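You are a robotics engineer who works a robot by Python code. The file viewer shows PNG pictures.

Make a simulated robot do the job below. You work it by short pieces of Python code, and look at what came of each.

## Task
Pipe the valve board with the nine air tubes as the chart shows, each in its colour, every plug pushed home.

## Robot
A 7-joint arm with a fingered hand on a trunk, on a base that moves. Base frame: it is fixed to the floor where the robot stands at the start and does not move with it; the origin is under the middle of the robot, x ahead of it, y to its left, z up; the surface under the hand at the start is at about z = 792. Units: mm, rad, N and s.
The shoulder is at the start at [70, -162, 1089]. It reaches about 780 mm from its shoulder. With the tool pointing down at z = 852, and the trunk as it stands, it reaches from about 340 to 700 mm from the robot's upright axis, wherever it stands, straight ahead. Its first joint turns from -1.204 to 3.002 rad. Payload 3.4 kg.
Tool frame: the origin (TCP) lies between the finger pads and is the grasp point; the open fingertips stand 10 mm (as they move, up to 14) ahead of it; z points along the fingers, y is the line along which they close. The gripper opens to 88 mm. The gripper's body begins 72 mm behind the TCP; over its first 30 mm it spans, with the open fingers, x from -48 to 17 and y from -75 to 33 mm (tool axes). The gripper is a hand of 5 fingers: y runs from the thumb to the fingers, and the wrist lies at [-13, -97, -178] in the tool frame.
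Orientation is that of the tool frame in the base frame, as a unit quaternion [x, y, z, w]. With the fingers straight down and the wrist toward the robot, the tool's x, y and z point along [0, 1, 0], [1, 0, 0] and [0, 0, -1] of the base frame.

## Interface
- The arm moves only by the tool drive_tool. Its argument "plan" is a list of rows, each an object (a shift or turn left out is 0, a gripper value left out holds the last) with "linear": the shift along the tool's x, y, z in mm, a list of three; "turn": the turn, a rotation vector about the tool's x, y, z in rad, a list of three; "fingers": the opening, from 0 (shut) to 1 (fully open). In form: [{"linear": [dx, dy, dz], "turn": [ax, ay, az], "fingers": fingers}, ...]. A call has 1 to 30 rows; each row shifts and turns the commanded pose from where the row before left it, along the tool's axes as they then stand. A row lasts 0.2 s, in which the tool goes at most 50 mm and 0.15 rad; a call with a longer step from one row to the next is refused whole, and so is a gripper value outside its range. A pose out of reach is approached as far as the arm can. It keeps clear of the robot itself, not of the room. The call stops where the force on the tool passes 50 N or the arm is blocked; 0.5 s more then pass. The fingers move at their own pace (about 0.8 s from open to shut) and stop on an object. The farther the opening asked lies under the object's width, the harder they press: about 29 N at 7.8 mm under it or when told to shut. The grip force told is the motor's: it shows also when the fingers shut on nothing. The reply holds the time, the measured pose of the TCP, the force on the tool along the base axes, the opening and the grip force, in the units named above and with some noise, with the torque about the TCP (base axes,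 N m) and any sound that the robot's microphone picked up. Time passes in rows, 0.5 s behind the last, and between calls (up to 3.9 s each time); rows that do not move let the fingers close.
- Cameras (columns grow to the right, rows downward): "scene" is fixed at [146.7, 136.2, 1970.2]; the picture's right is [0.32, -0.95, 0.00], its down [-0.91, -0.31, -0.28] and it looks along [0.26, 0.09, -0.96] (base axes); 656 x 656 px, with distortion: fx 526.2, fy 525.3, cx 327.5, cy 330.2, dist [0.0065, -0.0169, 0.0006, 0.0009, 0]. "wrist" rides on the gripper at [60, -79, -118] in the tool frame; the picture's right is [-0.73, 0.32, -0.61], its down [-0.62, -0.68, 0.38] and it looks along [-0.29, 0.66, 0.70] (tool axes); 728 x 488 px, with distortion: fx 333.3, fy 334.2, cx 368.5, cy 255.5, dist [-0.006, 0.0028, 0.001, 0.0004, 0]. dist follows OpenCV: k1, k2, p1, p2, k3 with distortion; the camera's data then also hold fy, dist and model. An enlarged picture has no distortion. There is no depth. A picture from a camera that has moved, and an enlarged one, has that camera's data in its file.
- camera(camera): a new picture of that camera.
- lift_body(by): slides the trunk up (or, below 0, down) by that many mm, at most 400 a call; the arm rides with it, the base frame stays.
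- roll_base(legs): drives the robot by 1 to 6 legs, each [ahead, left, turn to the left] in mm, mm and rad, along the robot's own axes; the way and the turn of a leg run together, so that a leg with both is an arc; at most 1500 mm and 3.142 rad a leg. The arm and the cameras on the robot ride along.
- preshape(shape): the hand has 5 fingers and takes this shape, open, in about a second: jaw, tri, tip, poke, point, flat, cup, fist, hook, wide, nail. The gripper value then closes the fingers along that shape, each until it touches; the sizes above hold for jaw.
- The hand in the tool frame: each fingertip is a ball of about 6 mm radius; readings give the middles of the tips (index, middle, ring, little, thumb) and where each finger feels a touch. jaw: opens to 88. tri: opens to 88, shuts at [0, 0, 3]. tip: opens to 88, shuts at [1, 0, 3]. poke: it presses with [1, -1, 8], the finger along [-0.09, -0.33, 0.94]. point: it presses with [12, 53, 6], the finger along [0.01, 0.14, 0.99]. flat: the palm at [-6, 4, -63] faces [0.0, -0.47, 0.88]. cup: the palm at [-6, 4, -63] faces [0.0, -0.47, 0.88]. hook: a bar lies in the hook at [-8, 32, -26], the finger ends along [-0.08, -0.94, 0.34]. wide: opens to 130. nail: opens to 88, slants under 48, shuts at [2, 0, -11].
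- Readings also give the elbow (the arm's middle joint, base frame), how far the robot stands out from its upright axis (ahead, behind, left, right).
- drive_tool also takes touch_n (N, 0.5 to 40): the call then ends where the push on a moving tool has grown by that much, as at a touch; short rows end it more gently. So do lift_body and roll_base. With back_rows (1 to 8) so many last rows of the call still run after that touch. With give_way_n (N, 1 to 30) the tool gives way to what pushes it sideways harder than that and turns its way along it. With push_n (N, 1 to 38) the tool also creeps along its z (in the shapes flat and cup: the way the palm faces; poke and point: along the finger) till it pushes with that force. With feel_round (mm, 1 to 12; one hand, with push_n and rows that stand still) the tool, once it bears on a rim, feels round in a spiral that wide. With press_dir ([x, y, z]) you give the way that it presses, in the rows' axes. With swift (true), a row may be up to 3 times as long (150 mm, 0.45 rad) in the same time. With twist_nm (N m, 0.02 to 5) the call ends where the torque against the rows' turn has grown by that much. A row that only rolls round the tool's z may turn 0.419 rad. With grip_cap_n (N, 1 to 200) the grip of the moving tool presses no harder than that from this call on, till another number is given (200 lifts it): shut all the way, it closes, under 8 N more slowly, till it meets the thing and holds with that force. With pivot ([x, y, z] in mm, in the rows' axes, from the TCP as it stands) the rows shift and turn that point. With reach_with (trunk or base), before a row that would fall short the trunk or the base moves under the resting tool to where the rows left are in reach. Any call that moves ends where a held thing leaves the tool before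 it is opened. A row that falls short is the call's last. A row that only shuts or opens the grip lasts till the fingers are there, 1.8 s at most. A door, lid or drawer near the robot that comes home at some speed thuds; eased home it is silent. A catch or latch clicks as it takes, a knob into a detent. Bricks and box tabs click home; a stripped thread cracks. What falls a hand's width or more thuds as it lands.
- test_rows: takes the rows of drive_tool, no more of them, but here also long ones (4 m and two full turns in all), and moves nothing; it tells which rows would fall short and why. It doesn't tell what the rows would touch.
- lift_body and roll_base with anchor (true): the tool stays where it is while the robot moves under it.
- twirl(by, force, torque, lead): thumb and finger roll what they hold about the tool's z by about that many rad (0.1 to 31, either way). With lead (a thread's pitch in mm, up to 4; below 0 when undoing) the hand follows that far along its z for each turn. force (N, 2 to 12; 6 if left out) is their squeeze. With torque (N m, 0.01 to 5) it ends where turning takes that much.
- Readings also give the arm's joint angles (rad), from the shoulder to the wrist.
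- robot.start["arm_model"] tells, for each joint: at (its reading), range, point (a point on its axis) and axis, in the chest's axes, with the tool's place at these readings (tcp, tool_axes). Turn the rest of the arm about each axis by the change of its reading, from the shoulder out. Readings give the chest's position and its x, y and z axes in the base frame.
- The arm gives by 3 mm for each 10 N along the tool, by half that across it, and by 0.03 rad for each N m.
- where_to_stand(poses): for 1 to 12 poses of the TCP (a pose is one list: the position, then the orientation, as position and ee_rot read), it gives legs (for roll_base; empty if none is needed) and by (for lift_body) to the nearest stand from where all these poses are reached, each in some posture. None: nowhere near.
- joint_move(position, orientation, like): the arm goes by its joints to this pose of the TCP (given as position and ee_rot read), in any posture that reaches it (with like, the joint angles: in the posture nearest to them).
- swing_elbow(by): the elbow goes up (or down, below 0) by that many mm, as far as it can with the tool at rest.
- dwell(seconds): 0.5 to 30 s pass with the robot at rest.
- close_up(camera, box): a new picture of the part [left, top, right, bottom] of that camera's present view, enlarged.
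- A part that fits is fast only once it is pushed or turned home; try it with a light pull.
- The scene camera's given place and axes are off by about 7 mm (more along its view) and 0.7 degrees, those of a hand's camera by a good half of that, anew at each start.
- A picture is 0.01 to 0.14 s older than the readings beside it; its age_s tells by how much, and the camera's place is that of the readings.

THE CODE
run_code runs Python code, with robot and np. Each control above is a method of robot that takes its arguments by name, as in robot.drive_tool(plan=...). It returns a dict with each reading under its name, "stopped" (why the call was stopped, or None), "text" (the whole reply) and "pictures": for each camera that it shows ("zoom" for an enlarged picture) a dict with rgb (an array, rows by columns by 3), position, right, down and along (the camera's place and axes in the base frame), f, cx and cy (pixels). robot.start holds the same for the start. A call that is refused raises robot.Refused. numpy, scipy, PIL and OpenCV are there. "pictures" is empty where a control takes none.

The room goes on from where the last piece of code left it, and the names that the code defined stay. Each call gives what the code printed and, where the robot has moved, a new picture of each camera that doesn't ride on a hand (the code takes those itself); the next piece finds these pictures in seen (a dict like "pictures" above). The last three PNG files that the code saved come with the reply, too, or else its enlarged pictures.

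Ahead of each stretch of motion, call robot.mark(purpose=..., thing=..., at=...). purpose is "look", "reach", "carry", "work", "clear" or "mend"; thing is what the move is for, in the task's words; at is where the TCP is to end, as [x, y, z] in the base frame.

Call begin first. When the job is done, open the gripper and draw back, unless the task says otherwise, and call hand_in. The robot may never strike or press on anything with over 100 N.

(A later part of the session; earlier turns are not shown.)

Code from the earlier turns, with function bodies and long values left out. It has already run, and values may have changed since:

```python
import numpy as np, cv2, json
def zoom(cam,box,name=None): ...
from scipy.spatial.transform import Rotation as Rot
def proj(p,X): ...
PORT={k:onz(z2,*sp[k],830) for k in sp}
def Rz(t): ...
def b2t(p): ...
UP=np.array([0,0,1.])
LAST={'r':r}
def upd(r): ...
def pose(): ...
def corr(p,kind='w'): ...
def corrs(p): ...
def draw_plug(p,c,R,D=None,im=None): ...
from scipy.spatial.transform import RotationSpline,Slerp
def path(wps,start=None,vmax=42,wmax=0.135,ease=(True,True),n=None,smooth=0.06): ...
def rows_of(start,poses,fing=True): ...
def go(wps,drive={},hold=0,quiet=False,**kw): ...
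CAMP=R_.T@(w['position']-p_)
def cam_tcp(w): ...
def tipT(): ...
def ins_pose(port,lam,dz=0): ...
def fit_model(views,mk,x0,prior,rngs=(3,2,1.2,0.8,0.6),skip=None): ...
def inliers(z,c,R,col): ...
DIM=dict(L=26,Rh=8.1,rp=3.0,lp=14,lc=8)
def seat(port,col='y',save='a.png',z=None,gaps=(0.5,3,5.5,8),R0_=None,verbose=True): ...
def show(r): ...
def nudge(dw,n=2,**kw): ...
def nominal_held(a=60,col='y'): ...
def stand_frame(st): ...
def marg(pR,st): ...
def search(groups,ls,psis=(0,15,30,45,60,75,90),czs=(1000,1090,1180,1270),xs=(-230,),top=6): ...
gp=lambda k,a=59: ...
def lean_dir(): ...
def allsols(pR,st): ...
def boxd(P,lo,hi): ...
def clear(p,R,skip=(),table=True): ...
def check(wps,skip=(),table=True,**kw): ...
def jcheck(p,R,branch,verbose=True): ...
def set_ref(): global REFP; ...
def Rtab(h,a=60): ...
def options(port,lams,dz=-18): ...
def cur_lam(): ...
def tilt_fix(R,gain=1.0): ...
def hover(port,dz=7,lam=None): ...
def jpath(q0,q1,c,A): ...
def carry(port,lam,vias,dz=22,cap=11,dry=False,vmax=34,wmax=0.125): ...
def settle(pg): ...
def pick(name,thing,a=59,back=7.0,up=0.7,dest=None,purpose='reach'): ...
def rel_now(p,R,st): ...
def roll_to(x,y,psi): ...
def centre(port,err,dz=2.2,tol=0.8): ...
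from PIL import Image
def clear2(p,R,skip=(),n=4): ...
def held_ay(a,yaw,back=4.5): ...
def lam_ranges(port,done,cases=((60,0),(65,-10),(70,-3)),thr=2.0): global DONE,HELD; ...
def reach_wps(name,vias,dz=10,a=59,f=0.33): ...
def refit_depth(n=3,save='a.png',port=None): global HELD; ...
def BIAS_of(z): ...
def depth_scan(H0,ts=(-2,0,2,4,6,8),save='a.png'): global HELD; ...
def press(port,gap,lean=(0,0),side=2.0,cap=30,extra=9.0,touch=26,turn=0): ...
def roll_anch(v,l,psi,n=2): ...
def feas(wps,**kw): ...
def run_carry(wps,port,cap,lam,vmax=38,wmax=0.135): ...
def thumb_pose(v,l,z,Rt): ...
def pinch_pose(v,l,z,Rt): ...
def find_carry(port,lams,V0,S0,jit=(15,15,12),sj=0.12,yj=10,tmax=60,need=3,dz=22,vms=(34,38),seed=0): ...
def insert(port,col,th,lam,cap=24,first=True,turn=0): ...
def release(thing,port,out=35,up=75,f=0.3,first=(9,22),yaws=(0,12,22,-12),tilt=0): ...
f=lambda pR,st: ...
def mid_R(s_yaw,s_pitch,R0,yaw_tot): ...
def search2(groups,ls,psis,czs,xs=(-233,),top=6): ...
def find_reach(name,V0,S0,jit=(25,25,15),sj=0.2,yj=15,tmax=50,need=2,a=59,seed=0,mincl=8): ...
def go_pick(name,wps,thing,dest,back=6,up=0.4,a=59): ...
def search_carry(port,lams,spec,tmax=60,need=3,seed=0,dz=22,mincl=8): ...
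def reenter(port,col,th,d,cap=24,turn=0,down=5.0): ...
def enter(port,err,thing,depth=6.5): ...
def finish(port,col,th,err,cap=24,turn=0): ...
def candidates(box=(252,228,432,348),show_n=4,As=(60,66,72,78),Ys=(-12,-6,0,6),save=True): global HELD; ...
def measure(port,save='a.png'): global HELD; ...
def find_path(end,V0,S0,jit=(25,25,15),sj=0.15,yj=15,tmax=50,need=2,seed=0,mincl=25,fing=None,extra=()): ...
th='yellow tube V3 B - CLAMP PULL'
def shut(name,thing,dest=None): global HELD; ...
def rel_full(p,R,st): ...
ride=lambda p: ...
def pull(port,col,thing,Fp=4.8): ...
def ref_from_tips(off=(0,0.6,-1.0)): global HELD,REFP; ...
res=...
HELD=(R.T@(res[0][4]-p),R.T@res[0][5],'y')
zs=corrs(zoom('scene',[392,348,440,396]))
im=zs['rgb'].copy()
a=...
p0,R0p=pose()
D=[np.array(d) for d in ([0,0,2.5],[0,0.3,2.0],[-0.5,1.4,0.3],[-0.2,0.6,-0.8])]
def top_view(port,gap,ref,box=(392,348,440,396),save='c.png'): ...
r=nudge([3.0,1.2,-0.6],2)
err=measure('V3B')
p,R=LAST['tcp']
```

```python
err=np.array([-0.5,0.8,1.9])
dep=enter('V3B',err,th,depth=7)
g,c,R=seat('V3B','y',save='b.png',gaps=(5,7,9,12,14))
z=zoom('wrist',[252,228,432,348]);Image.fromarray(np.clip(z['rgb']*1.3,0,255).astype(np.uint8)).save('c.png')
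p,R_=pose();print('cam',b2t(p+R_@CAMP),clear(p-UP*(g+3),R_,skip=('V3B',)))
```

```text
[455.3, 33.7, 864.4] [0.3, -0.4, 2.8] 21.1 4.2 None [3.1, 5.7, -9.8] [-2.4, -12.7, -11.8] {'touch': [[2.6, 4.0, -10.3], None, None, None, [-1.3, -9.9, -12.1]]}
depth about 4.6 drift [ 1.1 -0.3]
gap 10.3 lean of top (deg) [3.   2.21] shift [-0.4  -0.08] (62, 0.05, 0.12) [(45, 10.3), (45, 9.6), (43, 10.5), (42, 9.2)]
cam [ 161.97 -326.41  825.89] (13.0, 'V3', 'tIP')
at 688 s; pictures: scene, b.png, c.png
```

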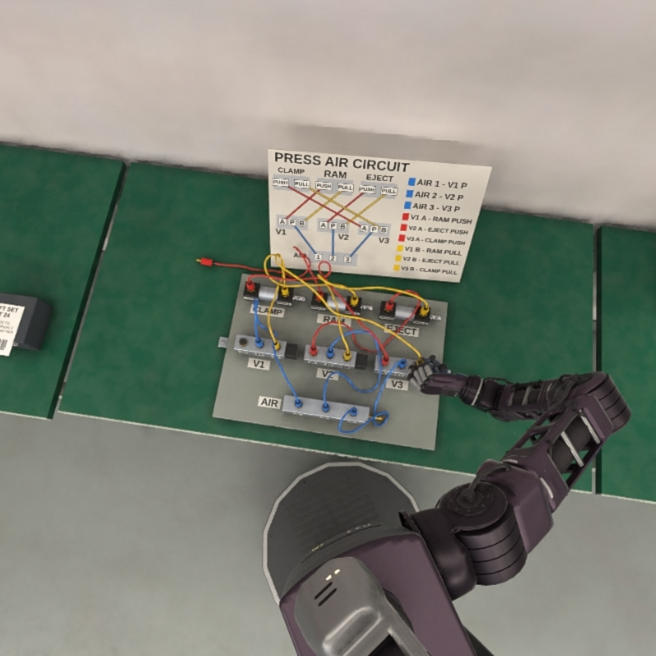

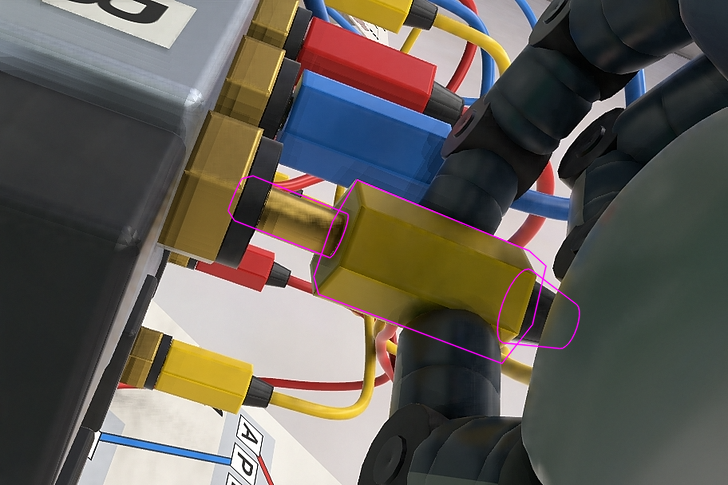

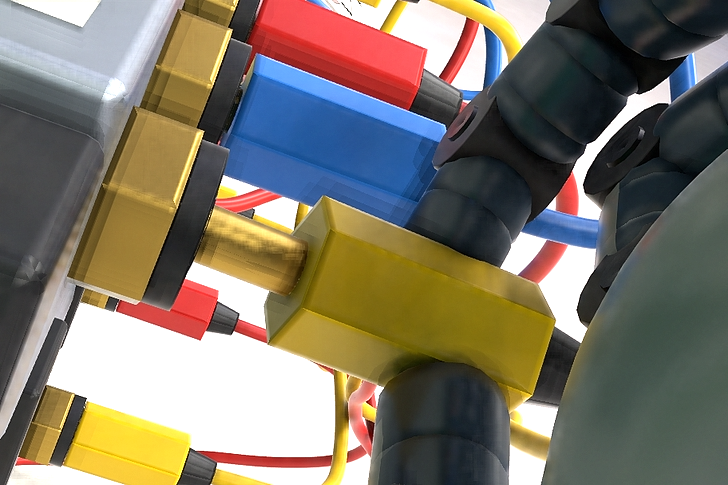

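```python
robot.mark(purpose='work',thing=th,at=(pose()[0]-UP*11).tolist())
r=press('V3B',10.2,0.75*np.array([3,5.5]),side=0.8,cap=26,extra=10,turn=3)
z=zoom('wrist',[272,238,392,318]);Image.fromarray(np.clip(z['rgb']*1.5,0,255).astype(np.uint8)).save('b.png')
if 'snap' in str(r.get('heard')): ok=pull('V3B','y',th)
else: seat('V3B','y');print('NO SNAP')
z=zoom('wrist',[272,238,392,318]);Image.fromarray(np.clip(z['rgb']*1.5,0,255).astype(np.uint8)).save('c.png')
```

```text
[454.3, 32.2, 851.9] [-1.9, 0.6, 26.3] 26.1 2.9 None [3.8, 7.1, -9.1] [-8.7, -11.1, -15.6] {'touch': [[2.8, 3.9, -10.0], None, None, None, [-7.2, -6.5, -13.7]]}
gap 6.0 lean of top (deg) [-3.53  3.12] shift [-1.04  0.22] (43, 0.08, -0.05) [(31, 6.0), (29, 6.3), (23, 2.9), (19, -1.0)]
NO SNAP
at 690 s; pictures: scene, b.png, a.png, c.png
```

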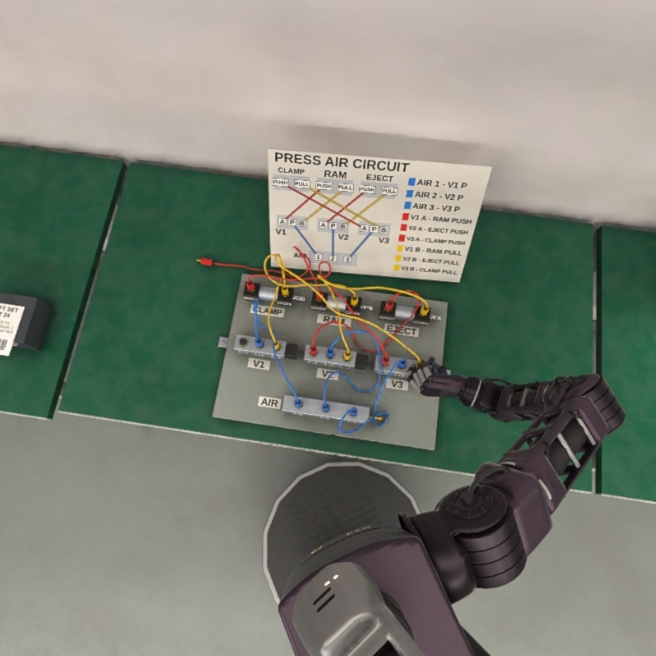

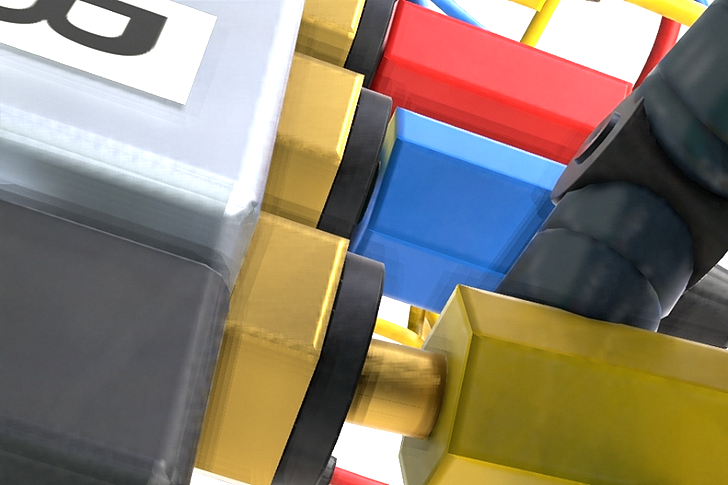

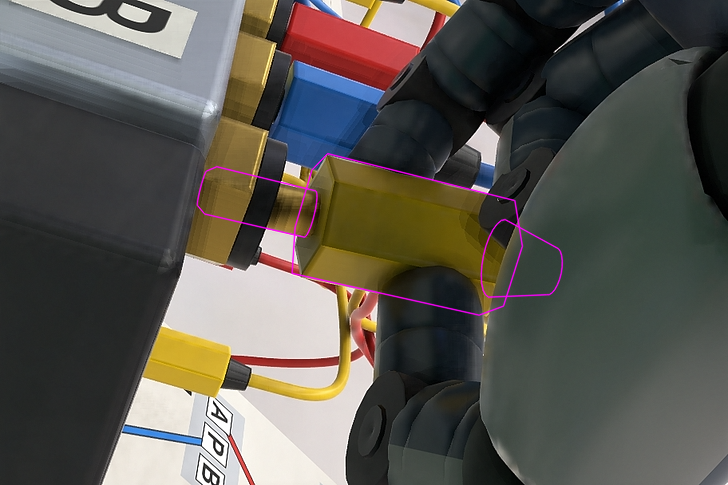

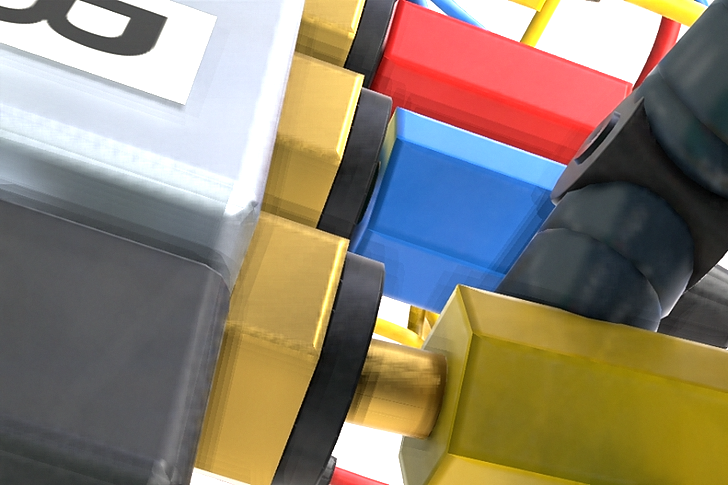

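```python
robot.mark(purpose='mend',thing=th,at=(pose()[0]+UP*8).tolist())
r=nudge([0,0,10.0],4)
g,c,R=seat('V3B','y',save='b.png',gaps=(3,5,7,9))
H_old=HELD;HELD=held_ay(68,0,back=6.5);HELD=(HELD[0],HELD[1],'y')
PORT['V3B']=PORT['V3B']-[0.5,-0.1,0]
p1,R1=ins_pose('V3B',221,-14+g);p0,R0p=pose()
print(p1-p0,np.degrees(Rot.from_matrix(R1@R0p.T).as_rotvec()),clear(p1,R1,skip=('V3B',)),clear(p0,R0p,skip=('V3B',)),feas([(p1,R1)],vmax=6,wmax=0.07)[:2])
```

```text
[452.6, 32.0, 854.0] [-2.7, 2.2, 6.4] 26.2 2.9 None [3.8, 7.1, -9.1] [-6.4, -10.8, -14.1] {'touch': [[2.2, 4.6, -10.3], None, None, None, [-6.5, -6.8, -12.4]]}
gap 7.1 lean of top (deg) [-4.78 -6.52] shift [ 0.18 -0.06] (31, 0.04, 0.03) [(25, 7.1), (22, 7.1), (22, 9.3), (21, 8.8)]
[ 0.66 -1.53  8.77] [-9.4  -6.22  5.08] (24.3, 'V3P', 'iDIP') (16.8, 'V3', 'tIP') (True, 6)
at 691 s; pictures: scene, b.png
```

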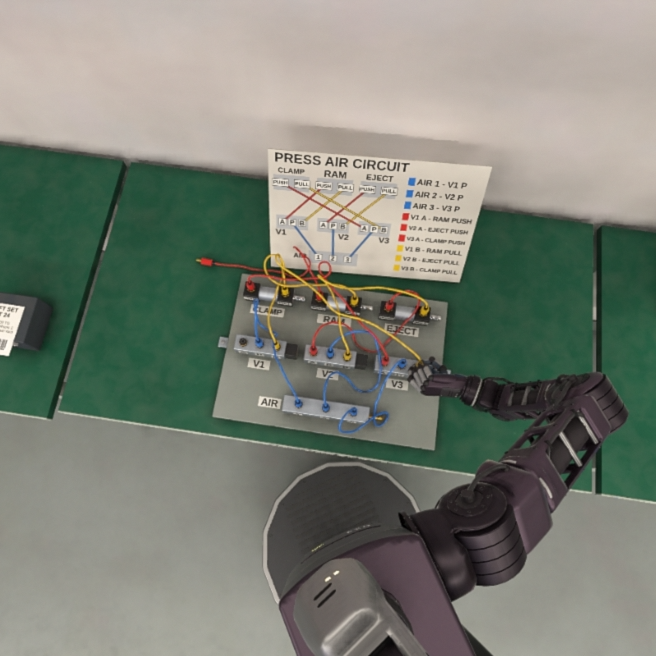

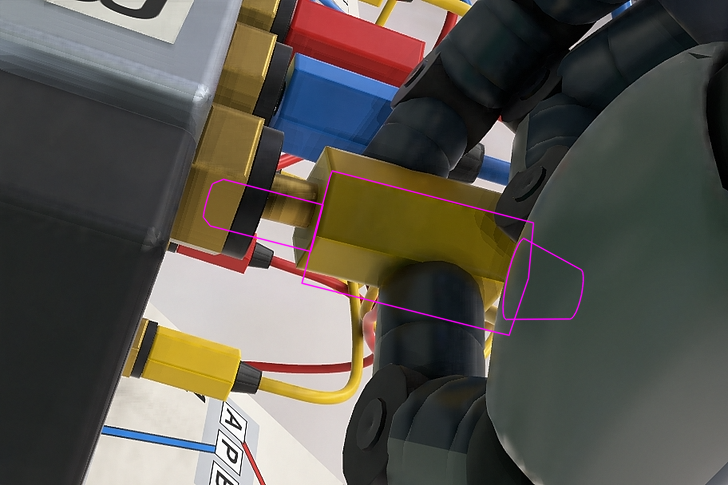

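```python
p0,R0p=pose()
rows=[{'linear':(R0p.T@np.array([0,0,2.0])).tolist(),'fingers':0.2},{'linear':(R0p.T@np.array([0,0,1.0])).tolist(),'fingers':0.28}]
p1,R1=ins_pose('V3B',221,-14+6.3)
st,ps=path([(p1,R1,0.28)],start=(p0+UP*0.5,R0p),vmax=6,wmax=0.07);ps=[(q,Rq,0.28) for q,Rq,_ in ps]
robot.mark(purpose='mend',thing=th,at=p1.tolist())
r=upd(robot.drive_tool(plan=rows+rows_of(st,ps)+[{'linear':[0,0,0]}]));LAST['f']=0.28;show(r);print(pose()[0]-p1)
g,c,R=seat('V3B','y',save='b.png',gaps=(3,5,7,9))
p,Rt=pose();print('plug in tool',Rt.T@(c-p),'pinch on axis',Rt.T@(c-6.5*R[:,2]-p))
Image.fromarray(zoom('wrist',[252,200,472,380])['rgb']).save('a.png')
```

```text
[455.4, 30.2, 861.4] [-0.5, -0.6, -0.7] 0.0 25.8 None [1.7, 18.0, -11.5] [0.3, -19.4, -11.8] {}
[ 2.14 -0.27 -0.52]
gap 6.6 lean of top (deg) [1.9 4.7] shift [ 0.02 -0.02] (76, 0.07, -0.06) [(54, 6.6), (53, 6.5), (52, 6.6), (52, 6.6)]
plug in tool [ 7.66 -0.36 -8.86] pinch on axis [  1.45  -0.18 -10.77]
at 693 s; pictures: scene, b.png, a.png
```

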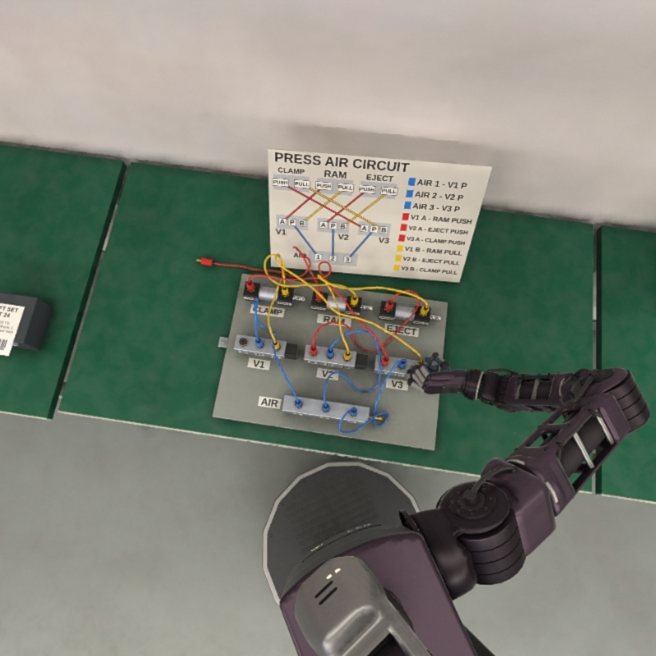

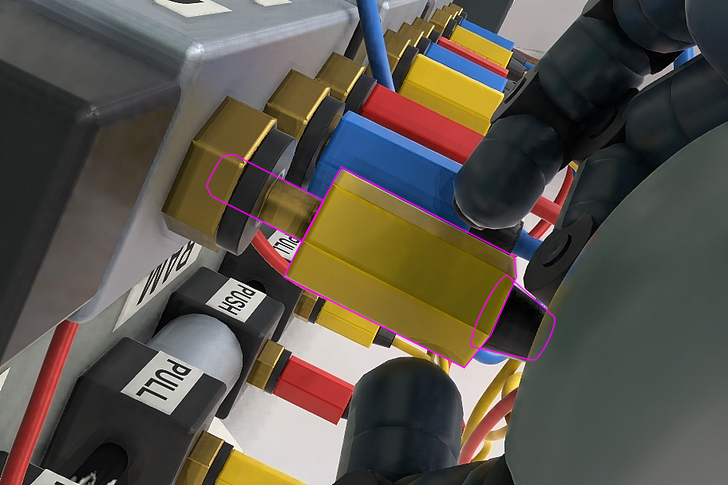

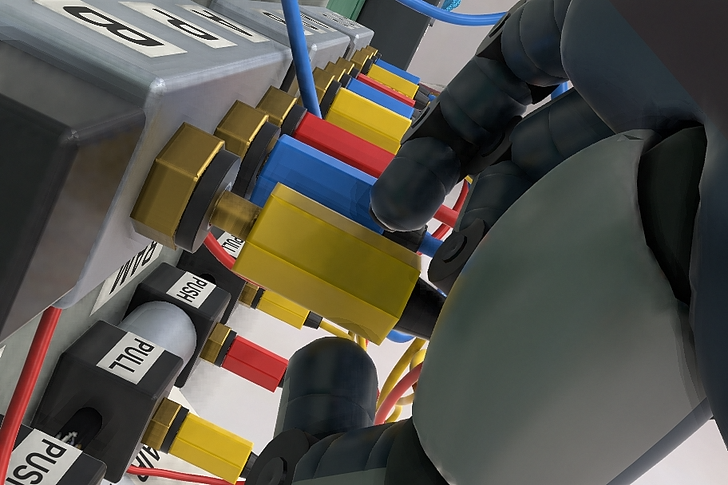

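```python
r=upd(robot.drive_tool(plan=[{'fingers':0.0},{'linear':[0,0,0]},{'linear':[0,0,0]}],grip_cap_n=22));LAST['f']=0;show(r)
g,c,R=seat('V3B','y',save='b.png',gaps=(3,5,7,9))
p,Rt=pose();HELD=(Rt.T@(c-p),Rt.T@R,'y');set_ref()
```

```text
[455.7, 30.2, 861.6] [-0.4, -1.5, -0.9] 22.0 8.2 None [3.1, 8.8, -10.9] [0.6, -12.6, -11.7] {'mean force': [-0.39, 0.43, 0.15], 'touch': [[3.3, 5.8, -7.6], None, None, None, [2.8, -7.5, -10.2]]}
gap 4.5 lean of top (deg) [3.2 2. ] shift [ 1.09 -0.1 ] (57, 0.05, -0.05) [(49, 4.5), (49, 4.5), (49, 4.5), (48, 4.5)]
pinch on axis [  2.21  -2.07 -10.67] behind centre 8.0
at 695 s; pictures: scene, b.png
```

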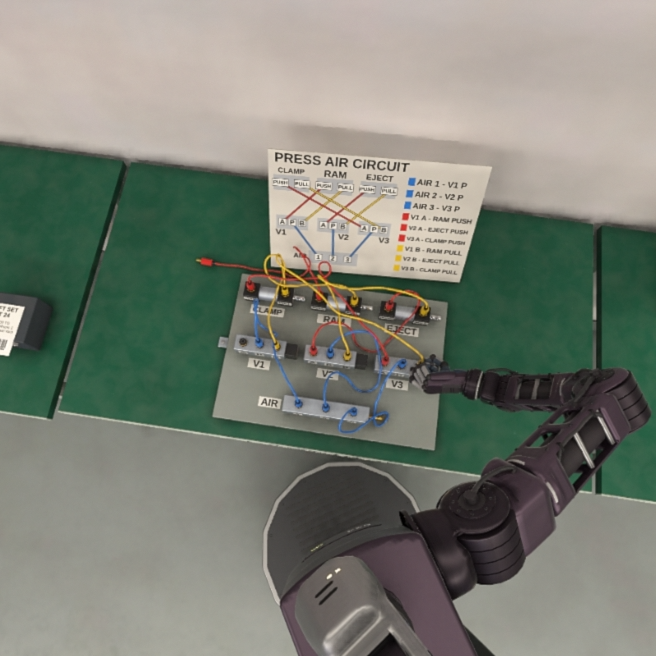

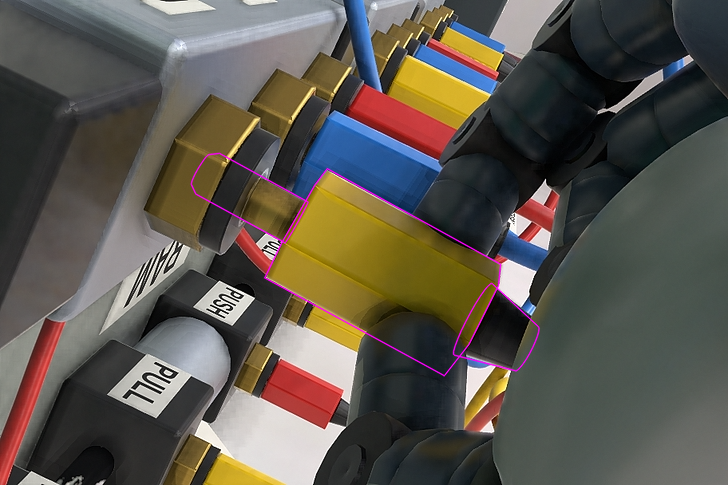

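```python
robot.mark(purpose='work',thing=th,at=(pose()[0]-UP*7).tolist())
r=press('V3B',6.0,0.7*np.array([2.6,2.2]),side=1.2,cap=24,extra=10,turn=0)
z=zoom('wrist',[272,238,392,318]);Image.fromarray(np.clip(z['rgb']*1.5,0,255).astype(np.uint8)).save('b.png')
if 'snap' in str(r.get('heard')): ok=pull('V3B','y',th)
else: seat('V3B','y');print('NO SNAP')
z=zoom('wrist',[272,238,392,318]);Image.fromarray(np.clip(z['rgb']*1.5,0,255).astype(np.uint8)).save('c.png')
```

```text
[456.6, 29.4, 853.0] [-1.0, 2.1, 18.5] 23.9 7.8 None [3.1, 8.8, -10.9] [-0.9, -10.6, -12.9] {'touch': [[3.2, 6.5, -9.3], None, None, None, [-0.3, -6.5, -12.0]], 'heard': 'snap'}
[456.0, 31.3, 854.4] [-0.7, -0.7, 2.7] 23.9 7.9 None [3.1, 8.8, -10.9] [1.2, -11.2, -13.2] {'touch': [[2.7, 6.3, -9.5], None, None, None, [2.7, -7.8, -13.0]]}
[456.3, 30.9, 856.0] [-2.2, -0.1, -0.3] 23.9 7.4 None [3.1, 8.8, -10.9] [1.8, -11.4, -12.1] {'touch': [[3.3, 5.8, -9.9], None, None, None, [1.4, -7.6, -10.4]]}
[456.1, 31.1, 858.5] [0.1, 1.0, -3.4] 24.1 7.4 None [3.1, 8.8, -10.9] [1.8, -11.4, -12.1] {'touch': [[3.1, 5.7, -10.8], None, None, None, [2.5, -8.6, -11.1]]}
[456.0, 31.2, 858.6] [-0.6, -0.1, -3.8] 24.4 7.4 None [3.1, 8.8, -10.9] [1.8, -11.4, -12.1] {'touch': [[2.6, 5.4, -9.5], None, None, None, [1.1, -7.8, -11.2]]}
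gap 1.4 lean of top (deg) [2.   6.93] shift [ 1.16 -0.28] (55, 0.04, 0.06) [(43, 1.4), (42, 1.3), (40, 1.3), (40, 1.3)]
NOT SURE
at 701 s; pictures: scene, b.png, a.png, c.png
```

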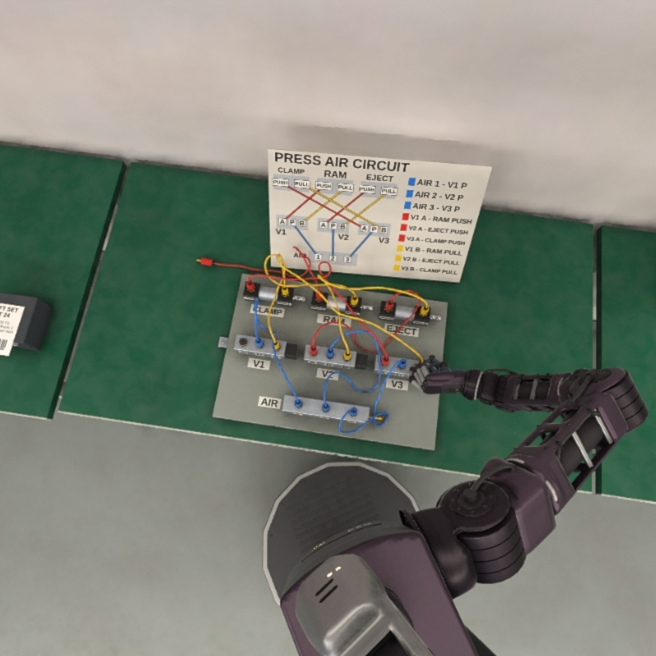

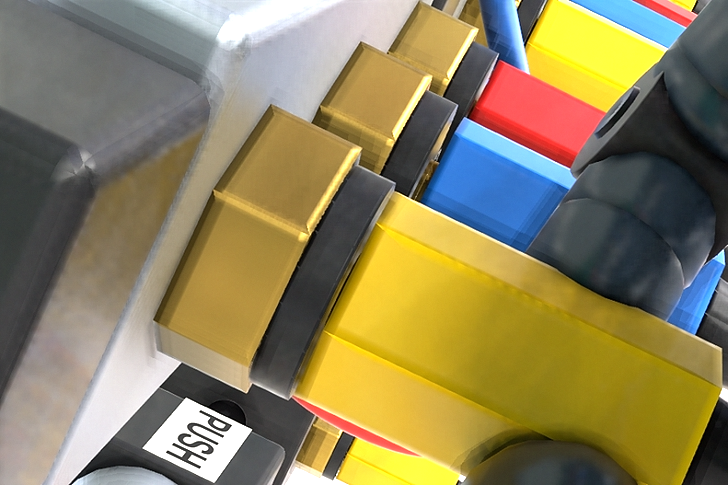

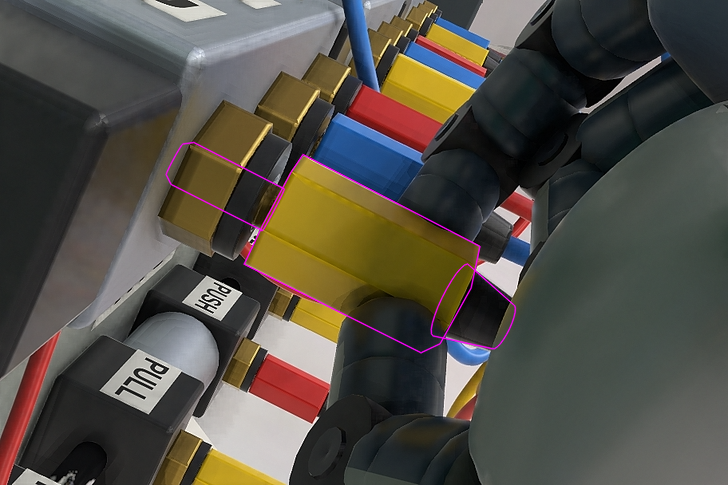

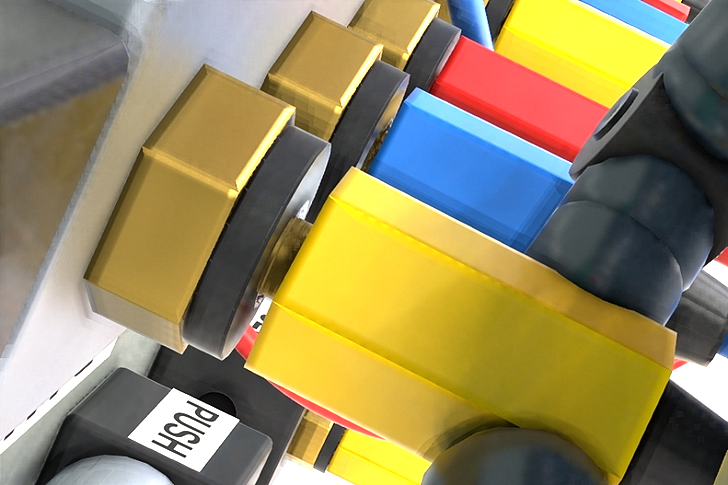

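```python
robot.mark(purpose='mend',thing=th,at=(pose()[0]-UP*5).tolist())
r=press('V3B',2.4,0.6*np.array([2,5.5]),side=1.2,cap=27,extra=13.5,turn=0,touch=30)
r=upd(robot.dwell(seconds=0.5));show(r)
z=zoom('wrist',[272,238,392,318]);Image.fromarray(np.clip(z['rgb']*1.5,0,255).astype(np.uint8)).save('b.png')
g,c,R=seat('V3B','y',save='a.png',gaps=(0,2))
```

```text
[455.1, 30.7, 850.3] [-2.5, 2.3, 17.4] 26.6 6.6 None [2.5, 8.8, -9.4] [-3.8, -10.3, -14.1] {'touch': [[4.1, 7.3, -10.8], None, None, None, [-2.8, -5.9, -13.4]]}
[455.1, 30.9, 850.2] [-1.4, 2.0, 17.4] 27.3 6.6 None [2.5, 8.8, -9.4] [-3.8, -10.3, -14.1] {'mean force': [-1.6, 2.58, 17.18], 'touch': [[2.8, 7.2, -9.9], None, None, None, [-2.9, -7.1, -12.7]]}
gap -0.5 lean of top (deg) [-1.44  2.25] shift [-0.28  0.03] (47, 0.05, -0.0) [(36, -0.5), (36, -0.5), (35, -0.5), (33, -0.5)]
at 703 s; pictures: scene, b.png, a.png
```

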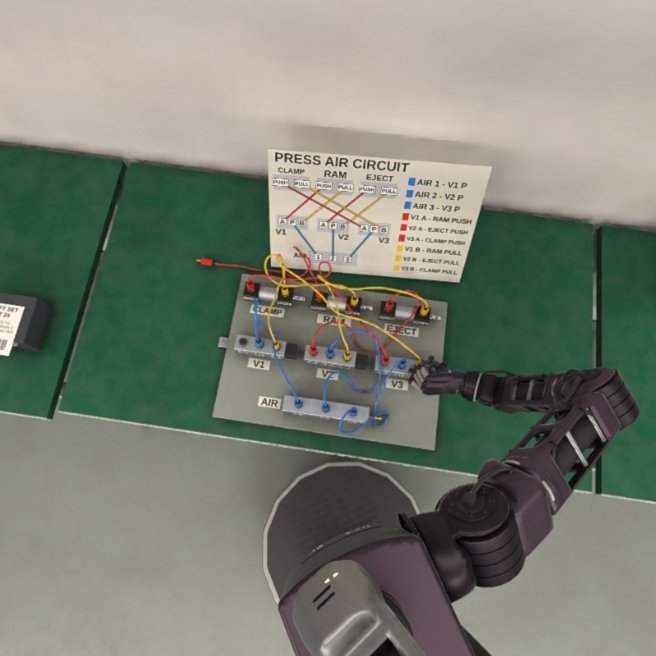

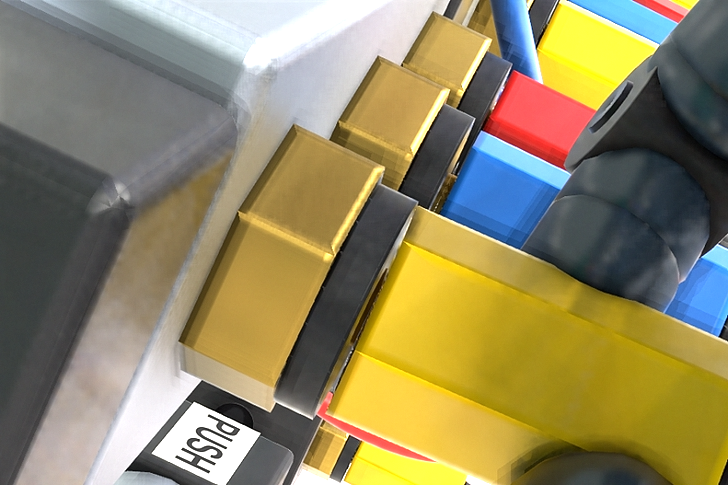

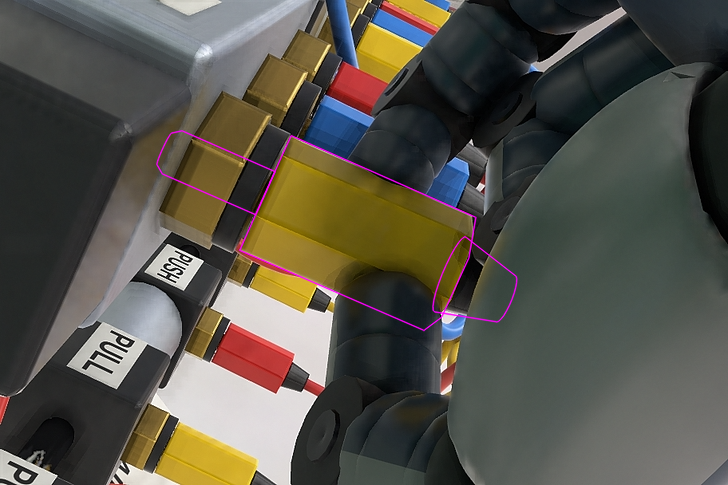

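```python
r=nudge([2.0,-1.2,-1.5],3)
z=zoom('wrist',[272,238,392,318]);Image.fromarray(np.clip(z['rgb']*1.5,0,255).astype(np.uint8)).save('b.png')
g,c,R=seat('V3B','y',save='a.png',gaps=(0,2))
```

```text
[455.6, 30.7, 849.8] [-3.2, 4.1, 20.4] 27.6 7.0 None [2.5, 8.8, -9.4] [-2.7, -9.9, -13.9] {'touch': [[3.4, 7.7, -9.8], None, None, None, [-2.6, -6.7, -12.6]]}
gap -0.1 lean of top (deg) [-0.98  2.46] shift [-1.54  0.18] (47, 0.04, -0.01) [(38, -0.1), (36, -0.1), (33, -0.2), (32, -0.2)]
at 704 s; pictures: scene, b.png, a.png
```

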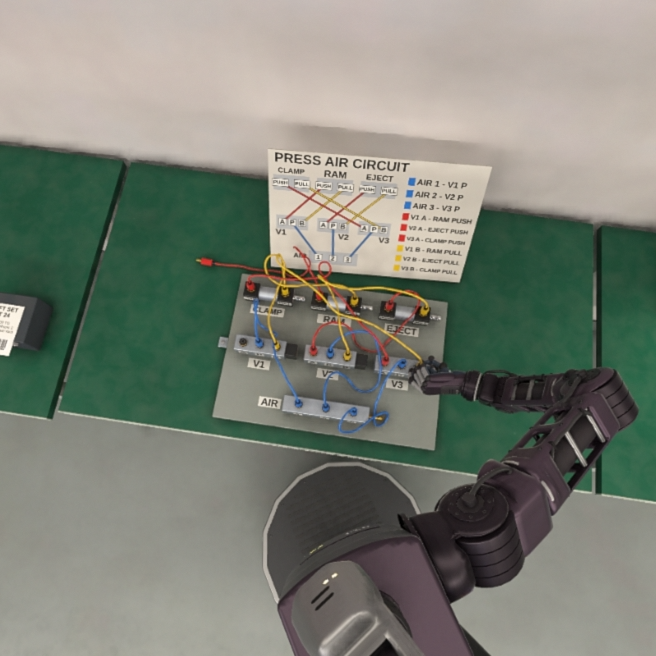

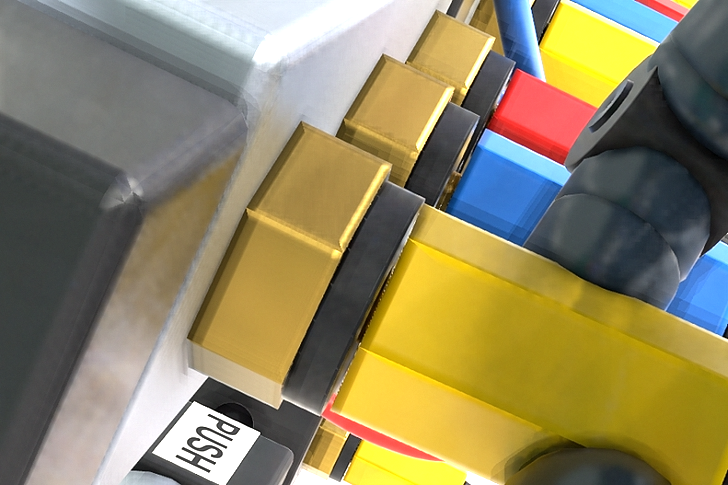

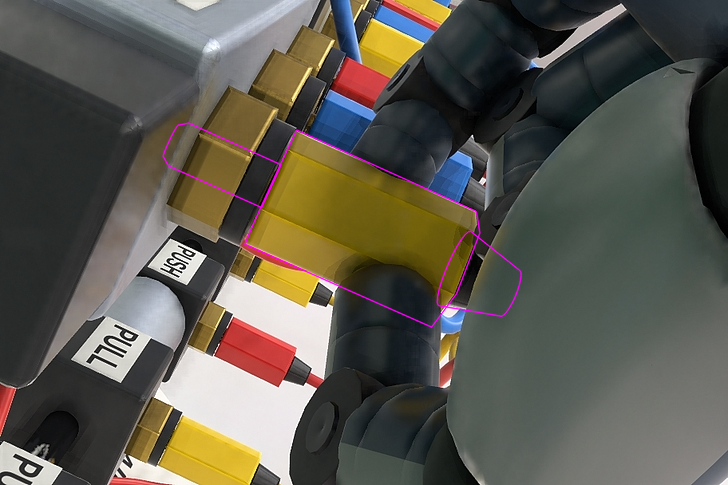

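```python
r=nudge([2.0,-1.0,-0.8],3)
z=zoom('wrist',[272,238,392,318]);Image.fromarray(np.clip(z['rgb']*1.5,0,255).astype(np.uint8)).save('b.png')
F=np.array(r['force']);robot.mark(purpose='work',thing=th,at=(pose()[0]+[0,0,4]).tolist())
r=nudge([-3.2,2.0,(F[2]+1)*0.42],4)
ims=[]
for i in range(3):
    z=zoom('wrist',[272,238,392,318]);ims.append(np.clip(z['rgb']*1.5,0,255).astype(np.uint8)[:,100:520])
    if r['force'][2]<-4.8:break
    r=nudge([0.15*r['force'][0],0.15*r['force'][1],min(2.2,(r['force'][2]+6.2)*0.38)],2)
z=zoom('wrist',[272,238,392,318]);Image.fromarray(np.clip(z['rgb']*1.5,0,255).astype(np.uint8)).save('c.png')
Image.fromarray(np.hstack(ims)).save('a.png')
```

```text
[456.3, 30.1, 848.7] [-6.1, 4.5, 21.6] 27.1 7.5 None [2.6, 9.3, -10.7] [-2.7, -9.9, -13.9] {'touch': [[3.6, 6.8, -10.2], None, None, None, [-3.3, -5.9, -13.0]]}
[457.3, 29.5, 852.9] [-2.5, 5.2, 0.6] 26.6 6.8 None [3.0, 9.6, -10.5] [-1.0, -9.4, -13.7] {'touch': [[4.2, 6.9, -10.2], None, None, None, [0.1, -6.7, -12.0]]}
[455.4, 30.4, 851.6] [-0.2, 4.1, 0.0] 27.2 6.7 None [3.0, 9.6, -10.5] [-0.3, -9.9, -13.7] {'touch': [[4.0, 6.9, -10.5], None, None, None, [-0.3, -7.1, -12.3]]}
[456.5, 30.2, 854.9] [-1.2, 2.8, -3.0] 26.4 6.7 None [3.0, 9.6, -10.5] [1.2, -10.4, -12.9] {'touch': [[4.1, 7.2, -10.0], None, None, None, [1.0, -7.4, -11.5]]}
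[456.6, 29.7, 854.9] [-1.4, 1.5, -1.1] 27.3 6.9 None [5.1, 9.1, -10.5] [1.2, -10.4, -12.9] {'touch': [[3.9, 7.0, -9.6], None, None, None, [1.4, -6.6, -11.5]]}
at 708 s; pictures: scene, b.png, c.png, a.png
```

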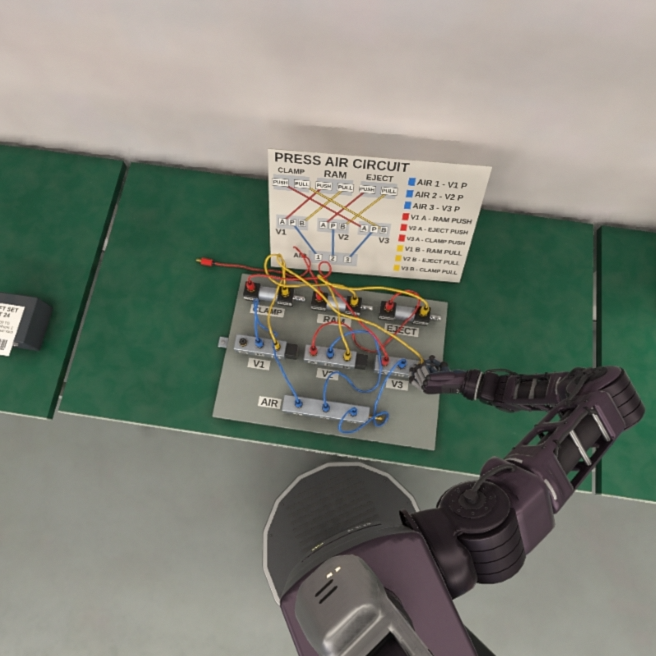

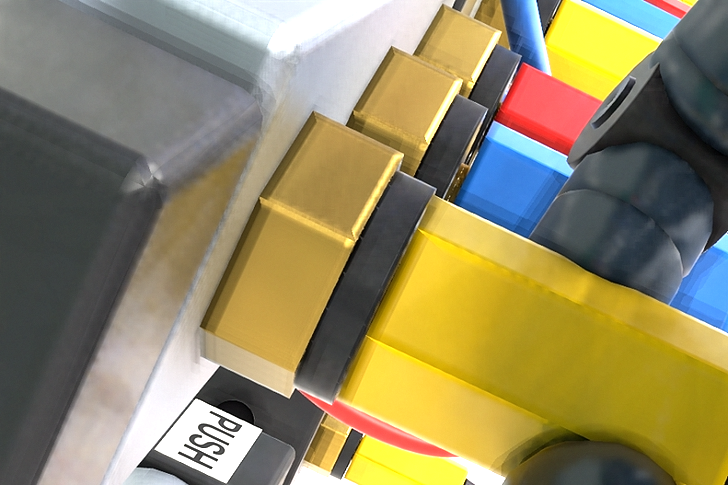

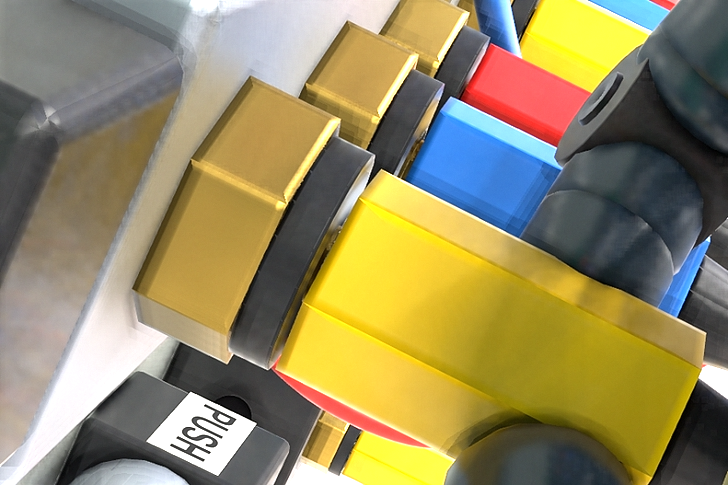

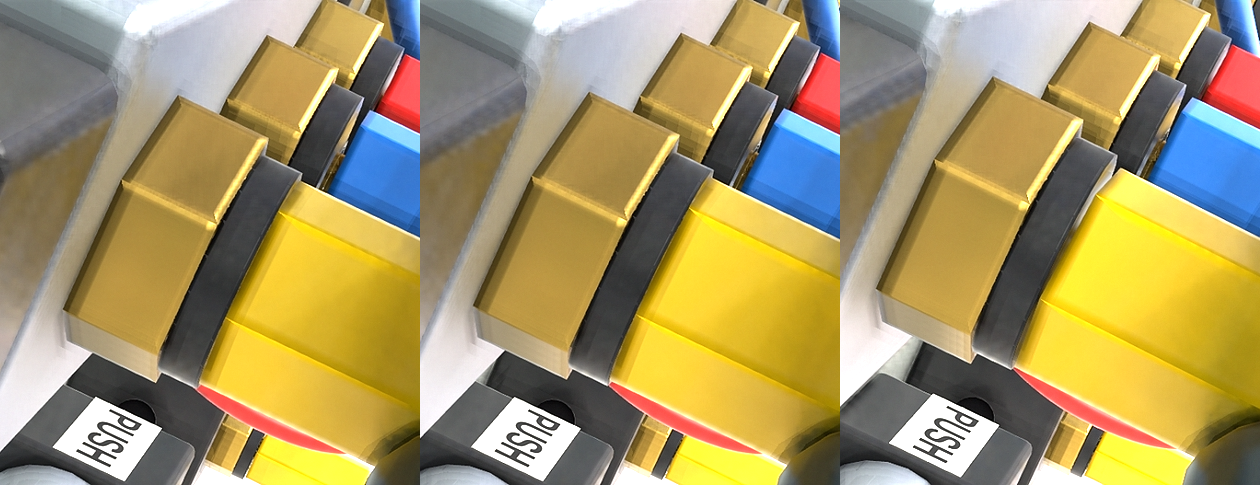

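```python
robot.mark(purpose='mend',thing=th,at=(pose()[0]+UP*9).tolist())
r=nudge([-1.2,0.6,9.3],5)
g,c,R=seat('V3B','y',save='b.png',gaps=(7,9,11,13))
z=zoom('wrist',[252,228,432,348]);Image.fromarray(np.clip(z['rgb']*1.3,0,255).astype(np.uint8)).save('c.png')
```

```text
[454.2, 30.0, 866.5] [1.1, -0.3, 0.4] 27.0 4.4 None [3.0, 7.0, -10.9] [-6.3, -9.8, -12.4] {'touch': [[2.2, 3.9, -11.4], None, None, None, [-4.9, -6.6, -13.7]], 'heard': 'pop'}
gap 6.9 lean of top (deg) [3.08 1.92] shift [ 0.78 -0.11] (18, 0.13, 0.01) [(6, 6.9), (6, 7.0), (5, 6.8), (5, 6.9)]
at 710 s; pictures: scene, b.png, c.png
```

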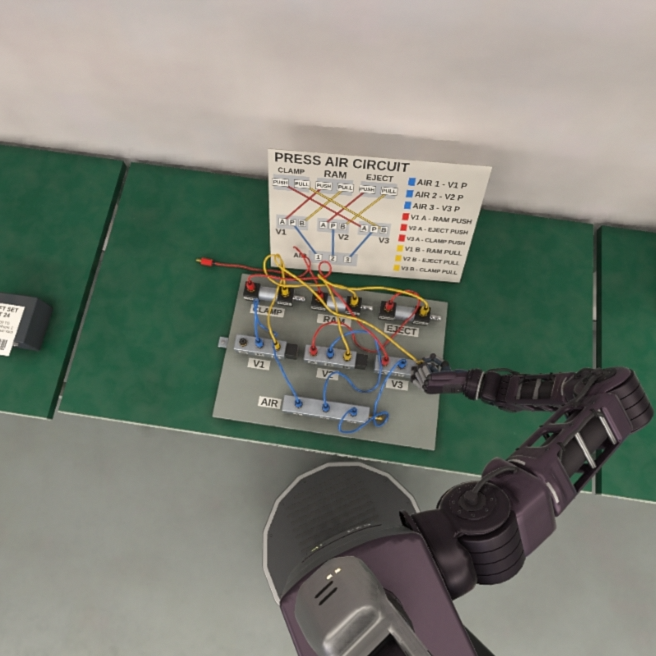

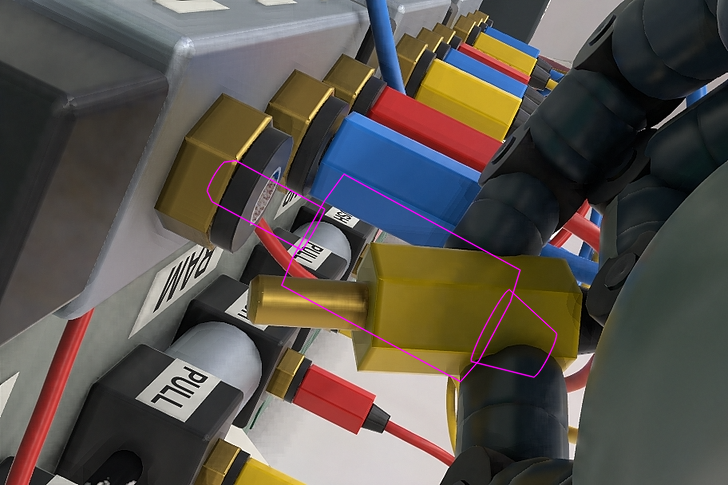

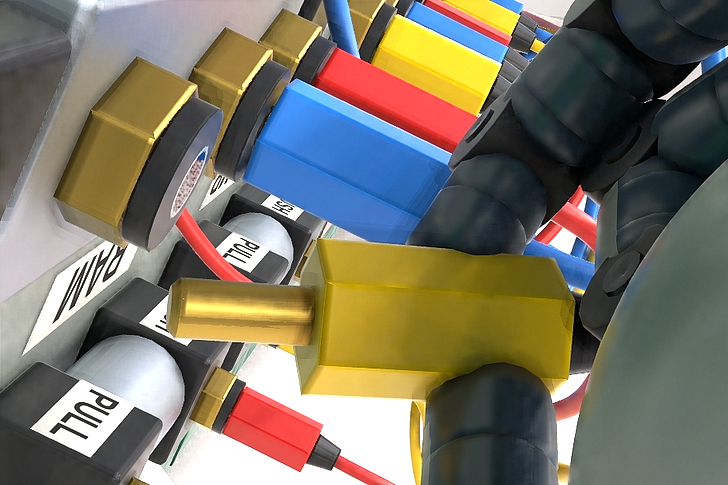

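```python
def refit(save='a.png',As=(50,62,74,86),Ys=(-35,-25,-15,-5),show_n=3):
    global HELD
    col=HELD[2];z0=zoom('wrist',[252,228,432,348]);p,R=cam_tcp(z0);z=corr(z0);res=[]
    tp=np.array(LAST['r']['fingertips']);mid=(tp[0]+tp[4])/2
    for a_ in As:
      for yw in Ys:
        for ro in (0,30):
            H=held_ay(a_,yw);d=H[1][:,2];cb=mid+np.array([0,0.5,-0.8])+d*5.5;Rb=H[1]@Rz(np.radians(ro))
            def mk(x,i): return p+R@(cb+x[:3]),R@Rot.from_rotvec(x[3:]).as_matrix()@Rb,DIM
            x,e=fit_model([(z,col,0)],mk,np.zeros(6),lambda x:np.r_[x[:3]/2,x[3:]/0.3],(3,2,1.2,0.8,0.5))
            c,Rf,_=mk(x,0);Hh=(R.T@(c-p),R.T@Rf,col);d=Hh[1][:,2]
            res.append((inliers(z,c,Rf,col),np.degrees(np.arctan2(d[0],d[2])),np.degrees(np.arcsin(d[1])),Hh,e[0],c,Rf))
    res.sort(key=lambda t:-t[0])
    for o in res[:show_n]:print(round(o[0]),'a %.1f yaw %.1f'%o[1:3],o[4],o[3][0],'axis',o[6][:,2])
    print('finger skew %.1f'%(-np.degrees(np.arctan2(tp[0][0]-tp[4][0],tp[0][1]-tp[4][1]))))
    HELD=res[0][3];LAST['tcp']=(p,R);ref_from_tips();Image.fromarray(draw_plug(z,res[0][5],res[0][6])).save(save)
r=upd(robot.drive_tool(plan=[{'fingers':0.0},{'linear':[0,0,0]},{'linear':[0,0,0]}],grip_cap_n=10));show(r)
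refit()
p,R=pose();print('tip-port',p+R@tipT()-PORT['V3B'])
```

```text
[454.2, 30.0, 866.5] [-0.5, 1.0, -0.1] 10.6 5.5 None [5.2, 6.6, -9.5] [-3.1, -11.8, -12.1] {'mean force': [0.11, 0.21, 0.07], 'touch': [[4.3, 4.2, -9.8], None, None, None, [-2.1, -8.6, -12.7]]}
75 a 73.0 yaw -16.3 (95, 0.06, 0.03) [ 6.17 -2.5  -9.96] axis [ 0.16 -0.25 -0.95]
72 a 73.0 yaw -16.3 (95, 0.06, 0.03) [ 6.17 -2.51 -9.96] axis [ 0.16 -0.25 -0.95]
72 a 73.6 yaw -16.7 (95, 0.06, 0.02) [  6.23  -2.61 -10.13] axis [ 0.16 -0.26 -0.95]
finger skew -24.3
depth shift -0.8 back 5.6 [  1.34  -1.36 -12.11] miss [ 0.29  0.64 -0.31]
tip-port [ 5.18 -7.83  0.66]
at 712 s; pictures: scene, a.png
```

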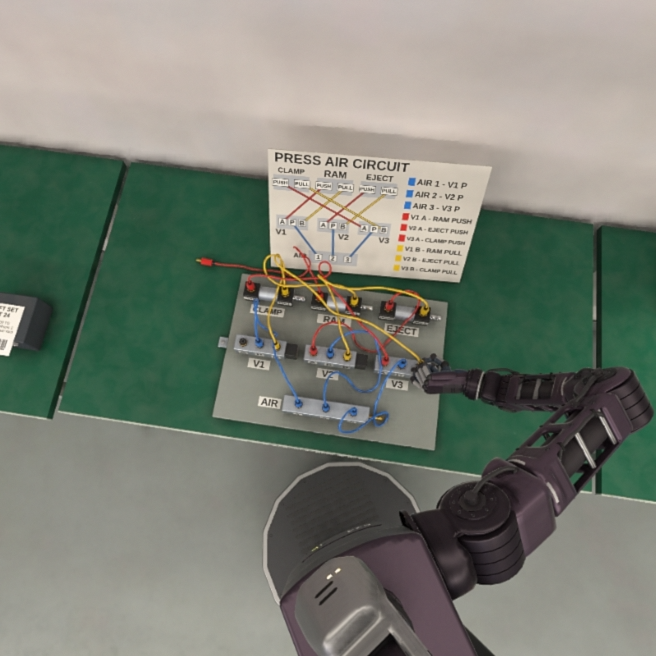

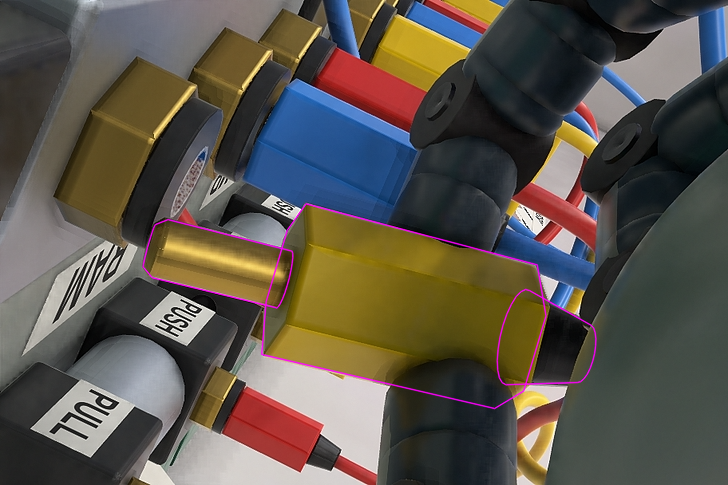

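```python
p0,R0p=pose();p1,R1=ins_pose('V3B',219,5)
Rn=Slerp([0,1],Rot.from_matrix([R0p,R1]))(0.85).as_matrix();p1=PORT['V3B']+UP*5-Rn@tipT()
robot.mark(purpose='mend',thing=th,at=p1.tolist())
print(clear(p1-UP*20,Rn,skip=('V3B',)))
r=go([(p0+UP*5,R0p),(p1,Rn)],vmax=5,wmax=0.06,quiet=True,hold=2);show(r)
refit(As=(66,74,82),Ys=(-20,-13,-6))
p,R=LAST['tcp'];print('tip-port',p+R@tipT()-PORT['V3B'])
SKEW=[];err=measure('V3B')
top_view(PORT['V3B']-[0.4,0,0],14+err[2],'V3P')
```

```text
(14.4, 'V3', 'tIP')
[454.7, 30.9, 872.9] [0.1, -0.2, -0.8] 10.0 5.0 None [5.2, 6.6, -9.5] [-4.0, -12.5, -11.9] {'mean force': [-0.03, 0.74, -0.1], 'touch': [[4.1, 4.2, -10.5], None, None, None, [-2.2, -8.2, -11.6]]}
66 a 76.1 yaw -21.2 (89, 0.04, 0.03) [ 5.18 -2.43 -9.84] axis [ 0.05 -0.13 -0.99]
65 a 76.1 yaw -21.2 (90, 0.04, 0.01) [  5.3   -2.71 -10.34] axis [ 0.05 -0.14 -0.99]
65 a 76.5 yaw -21.3 (92, 0.05, -0.01) [  5.44  -3.01 -10.81] axis [ 0.05 -0.14 -0.99]
finger skew -25.7
depth shift -1.5 back 5.1 [  1.09  -1.38 -12.14] miss [ 0.49  0.97 -0.44]
tip-port [ 2.26 -2.34  3.96]
a 81.1 yaw -23.5 (fingers -25.7) 65 (89, 0.05, -0.09) spread 0.7 axis [ 0.03 -0.22 -0.98] ring [0. 0. 0.] 3.7 tip error [ 1.17 -6.18  4.17]
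at 714 s; pictures: scene, a.png, c.png
```

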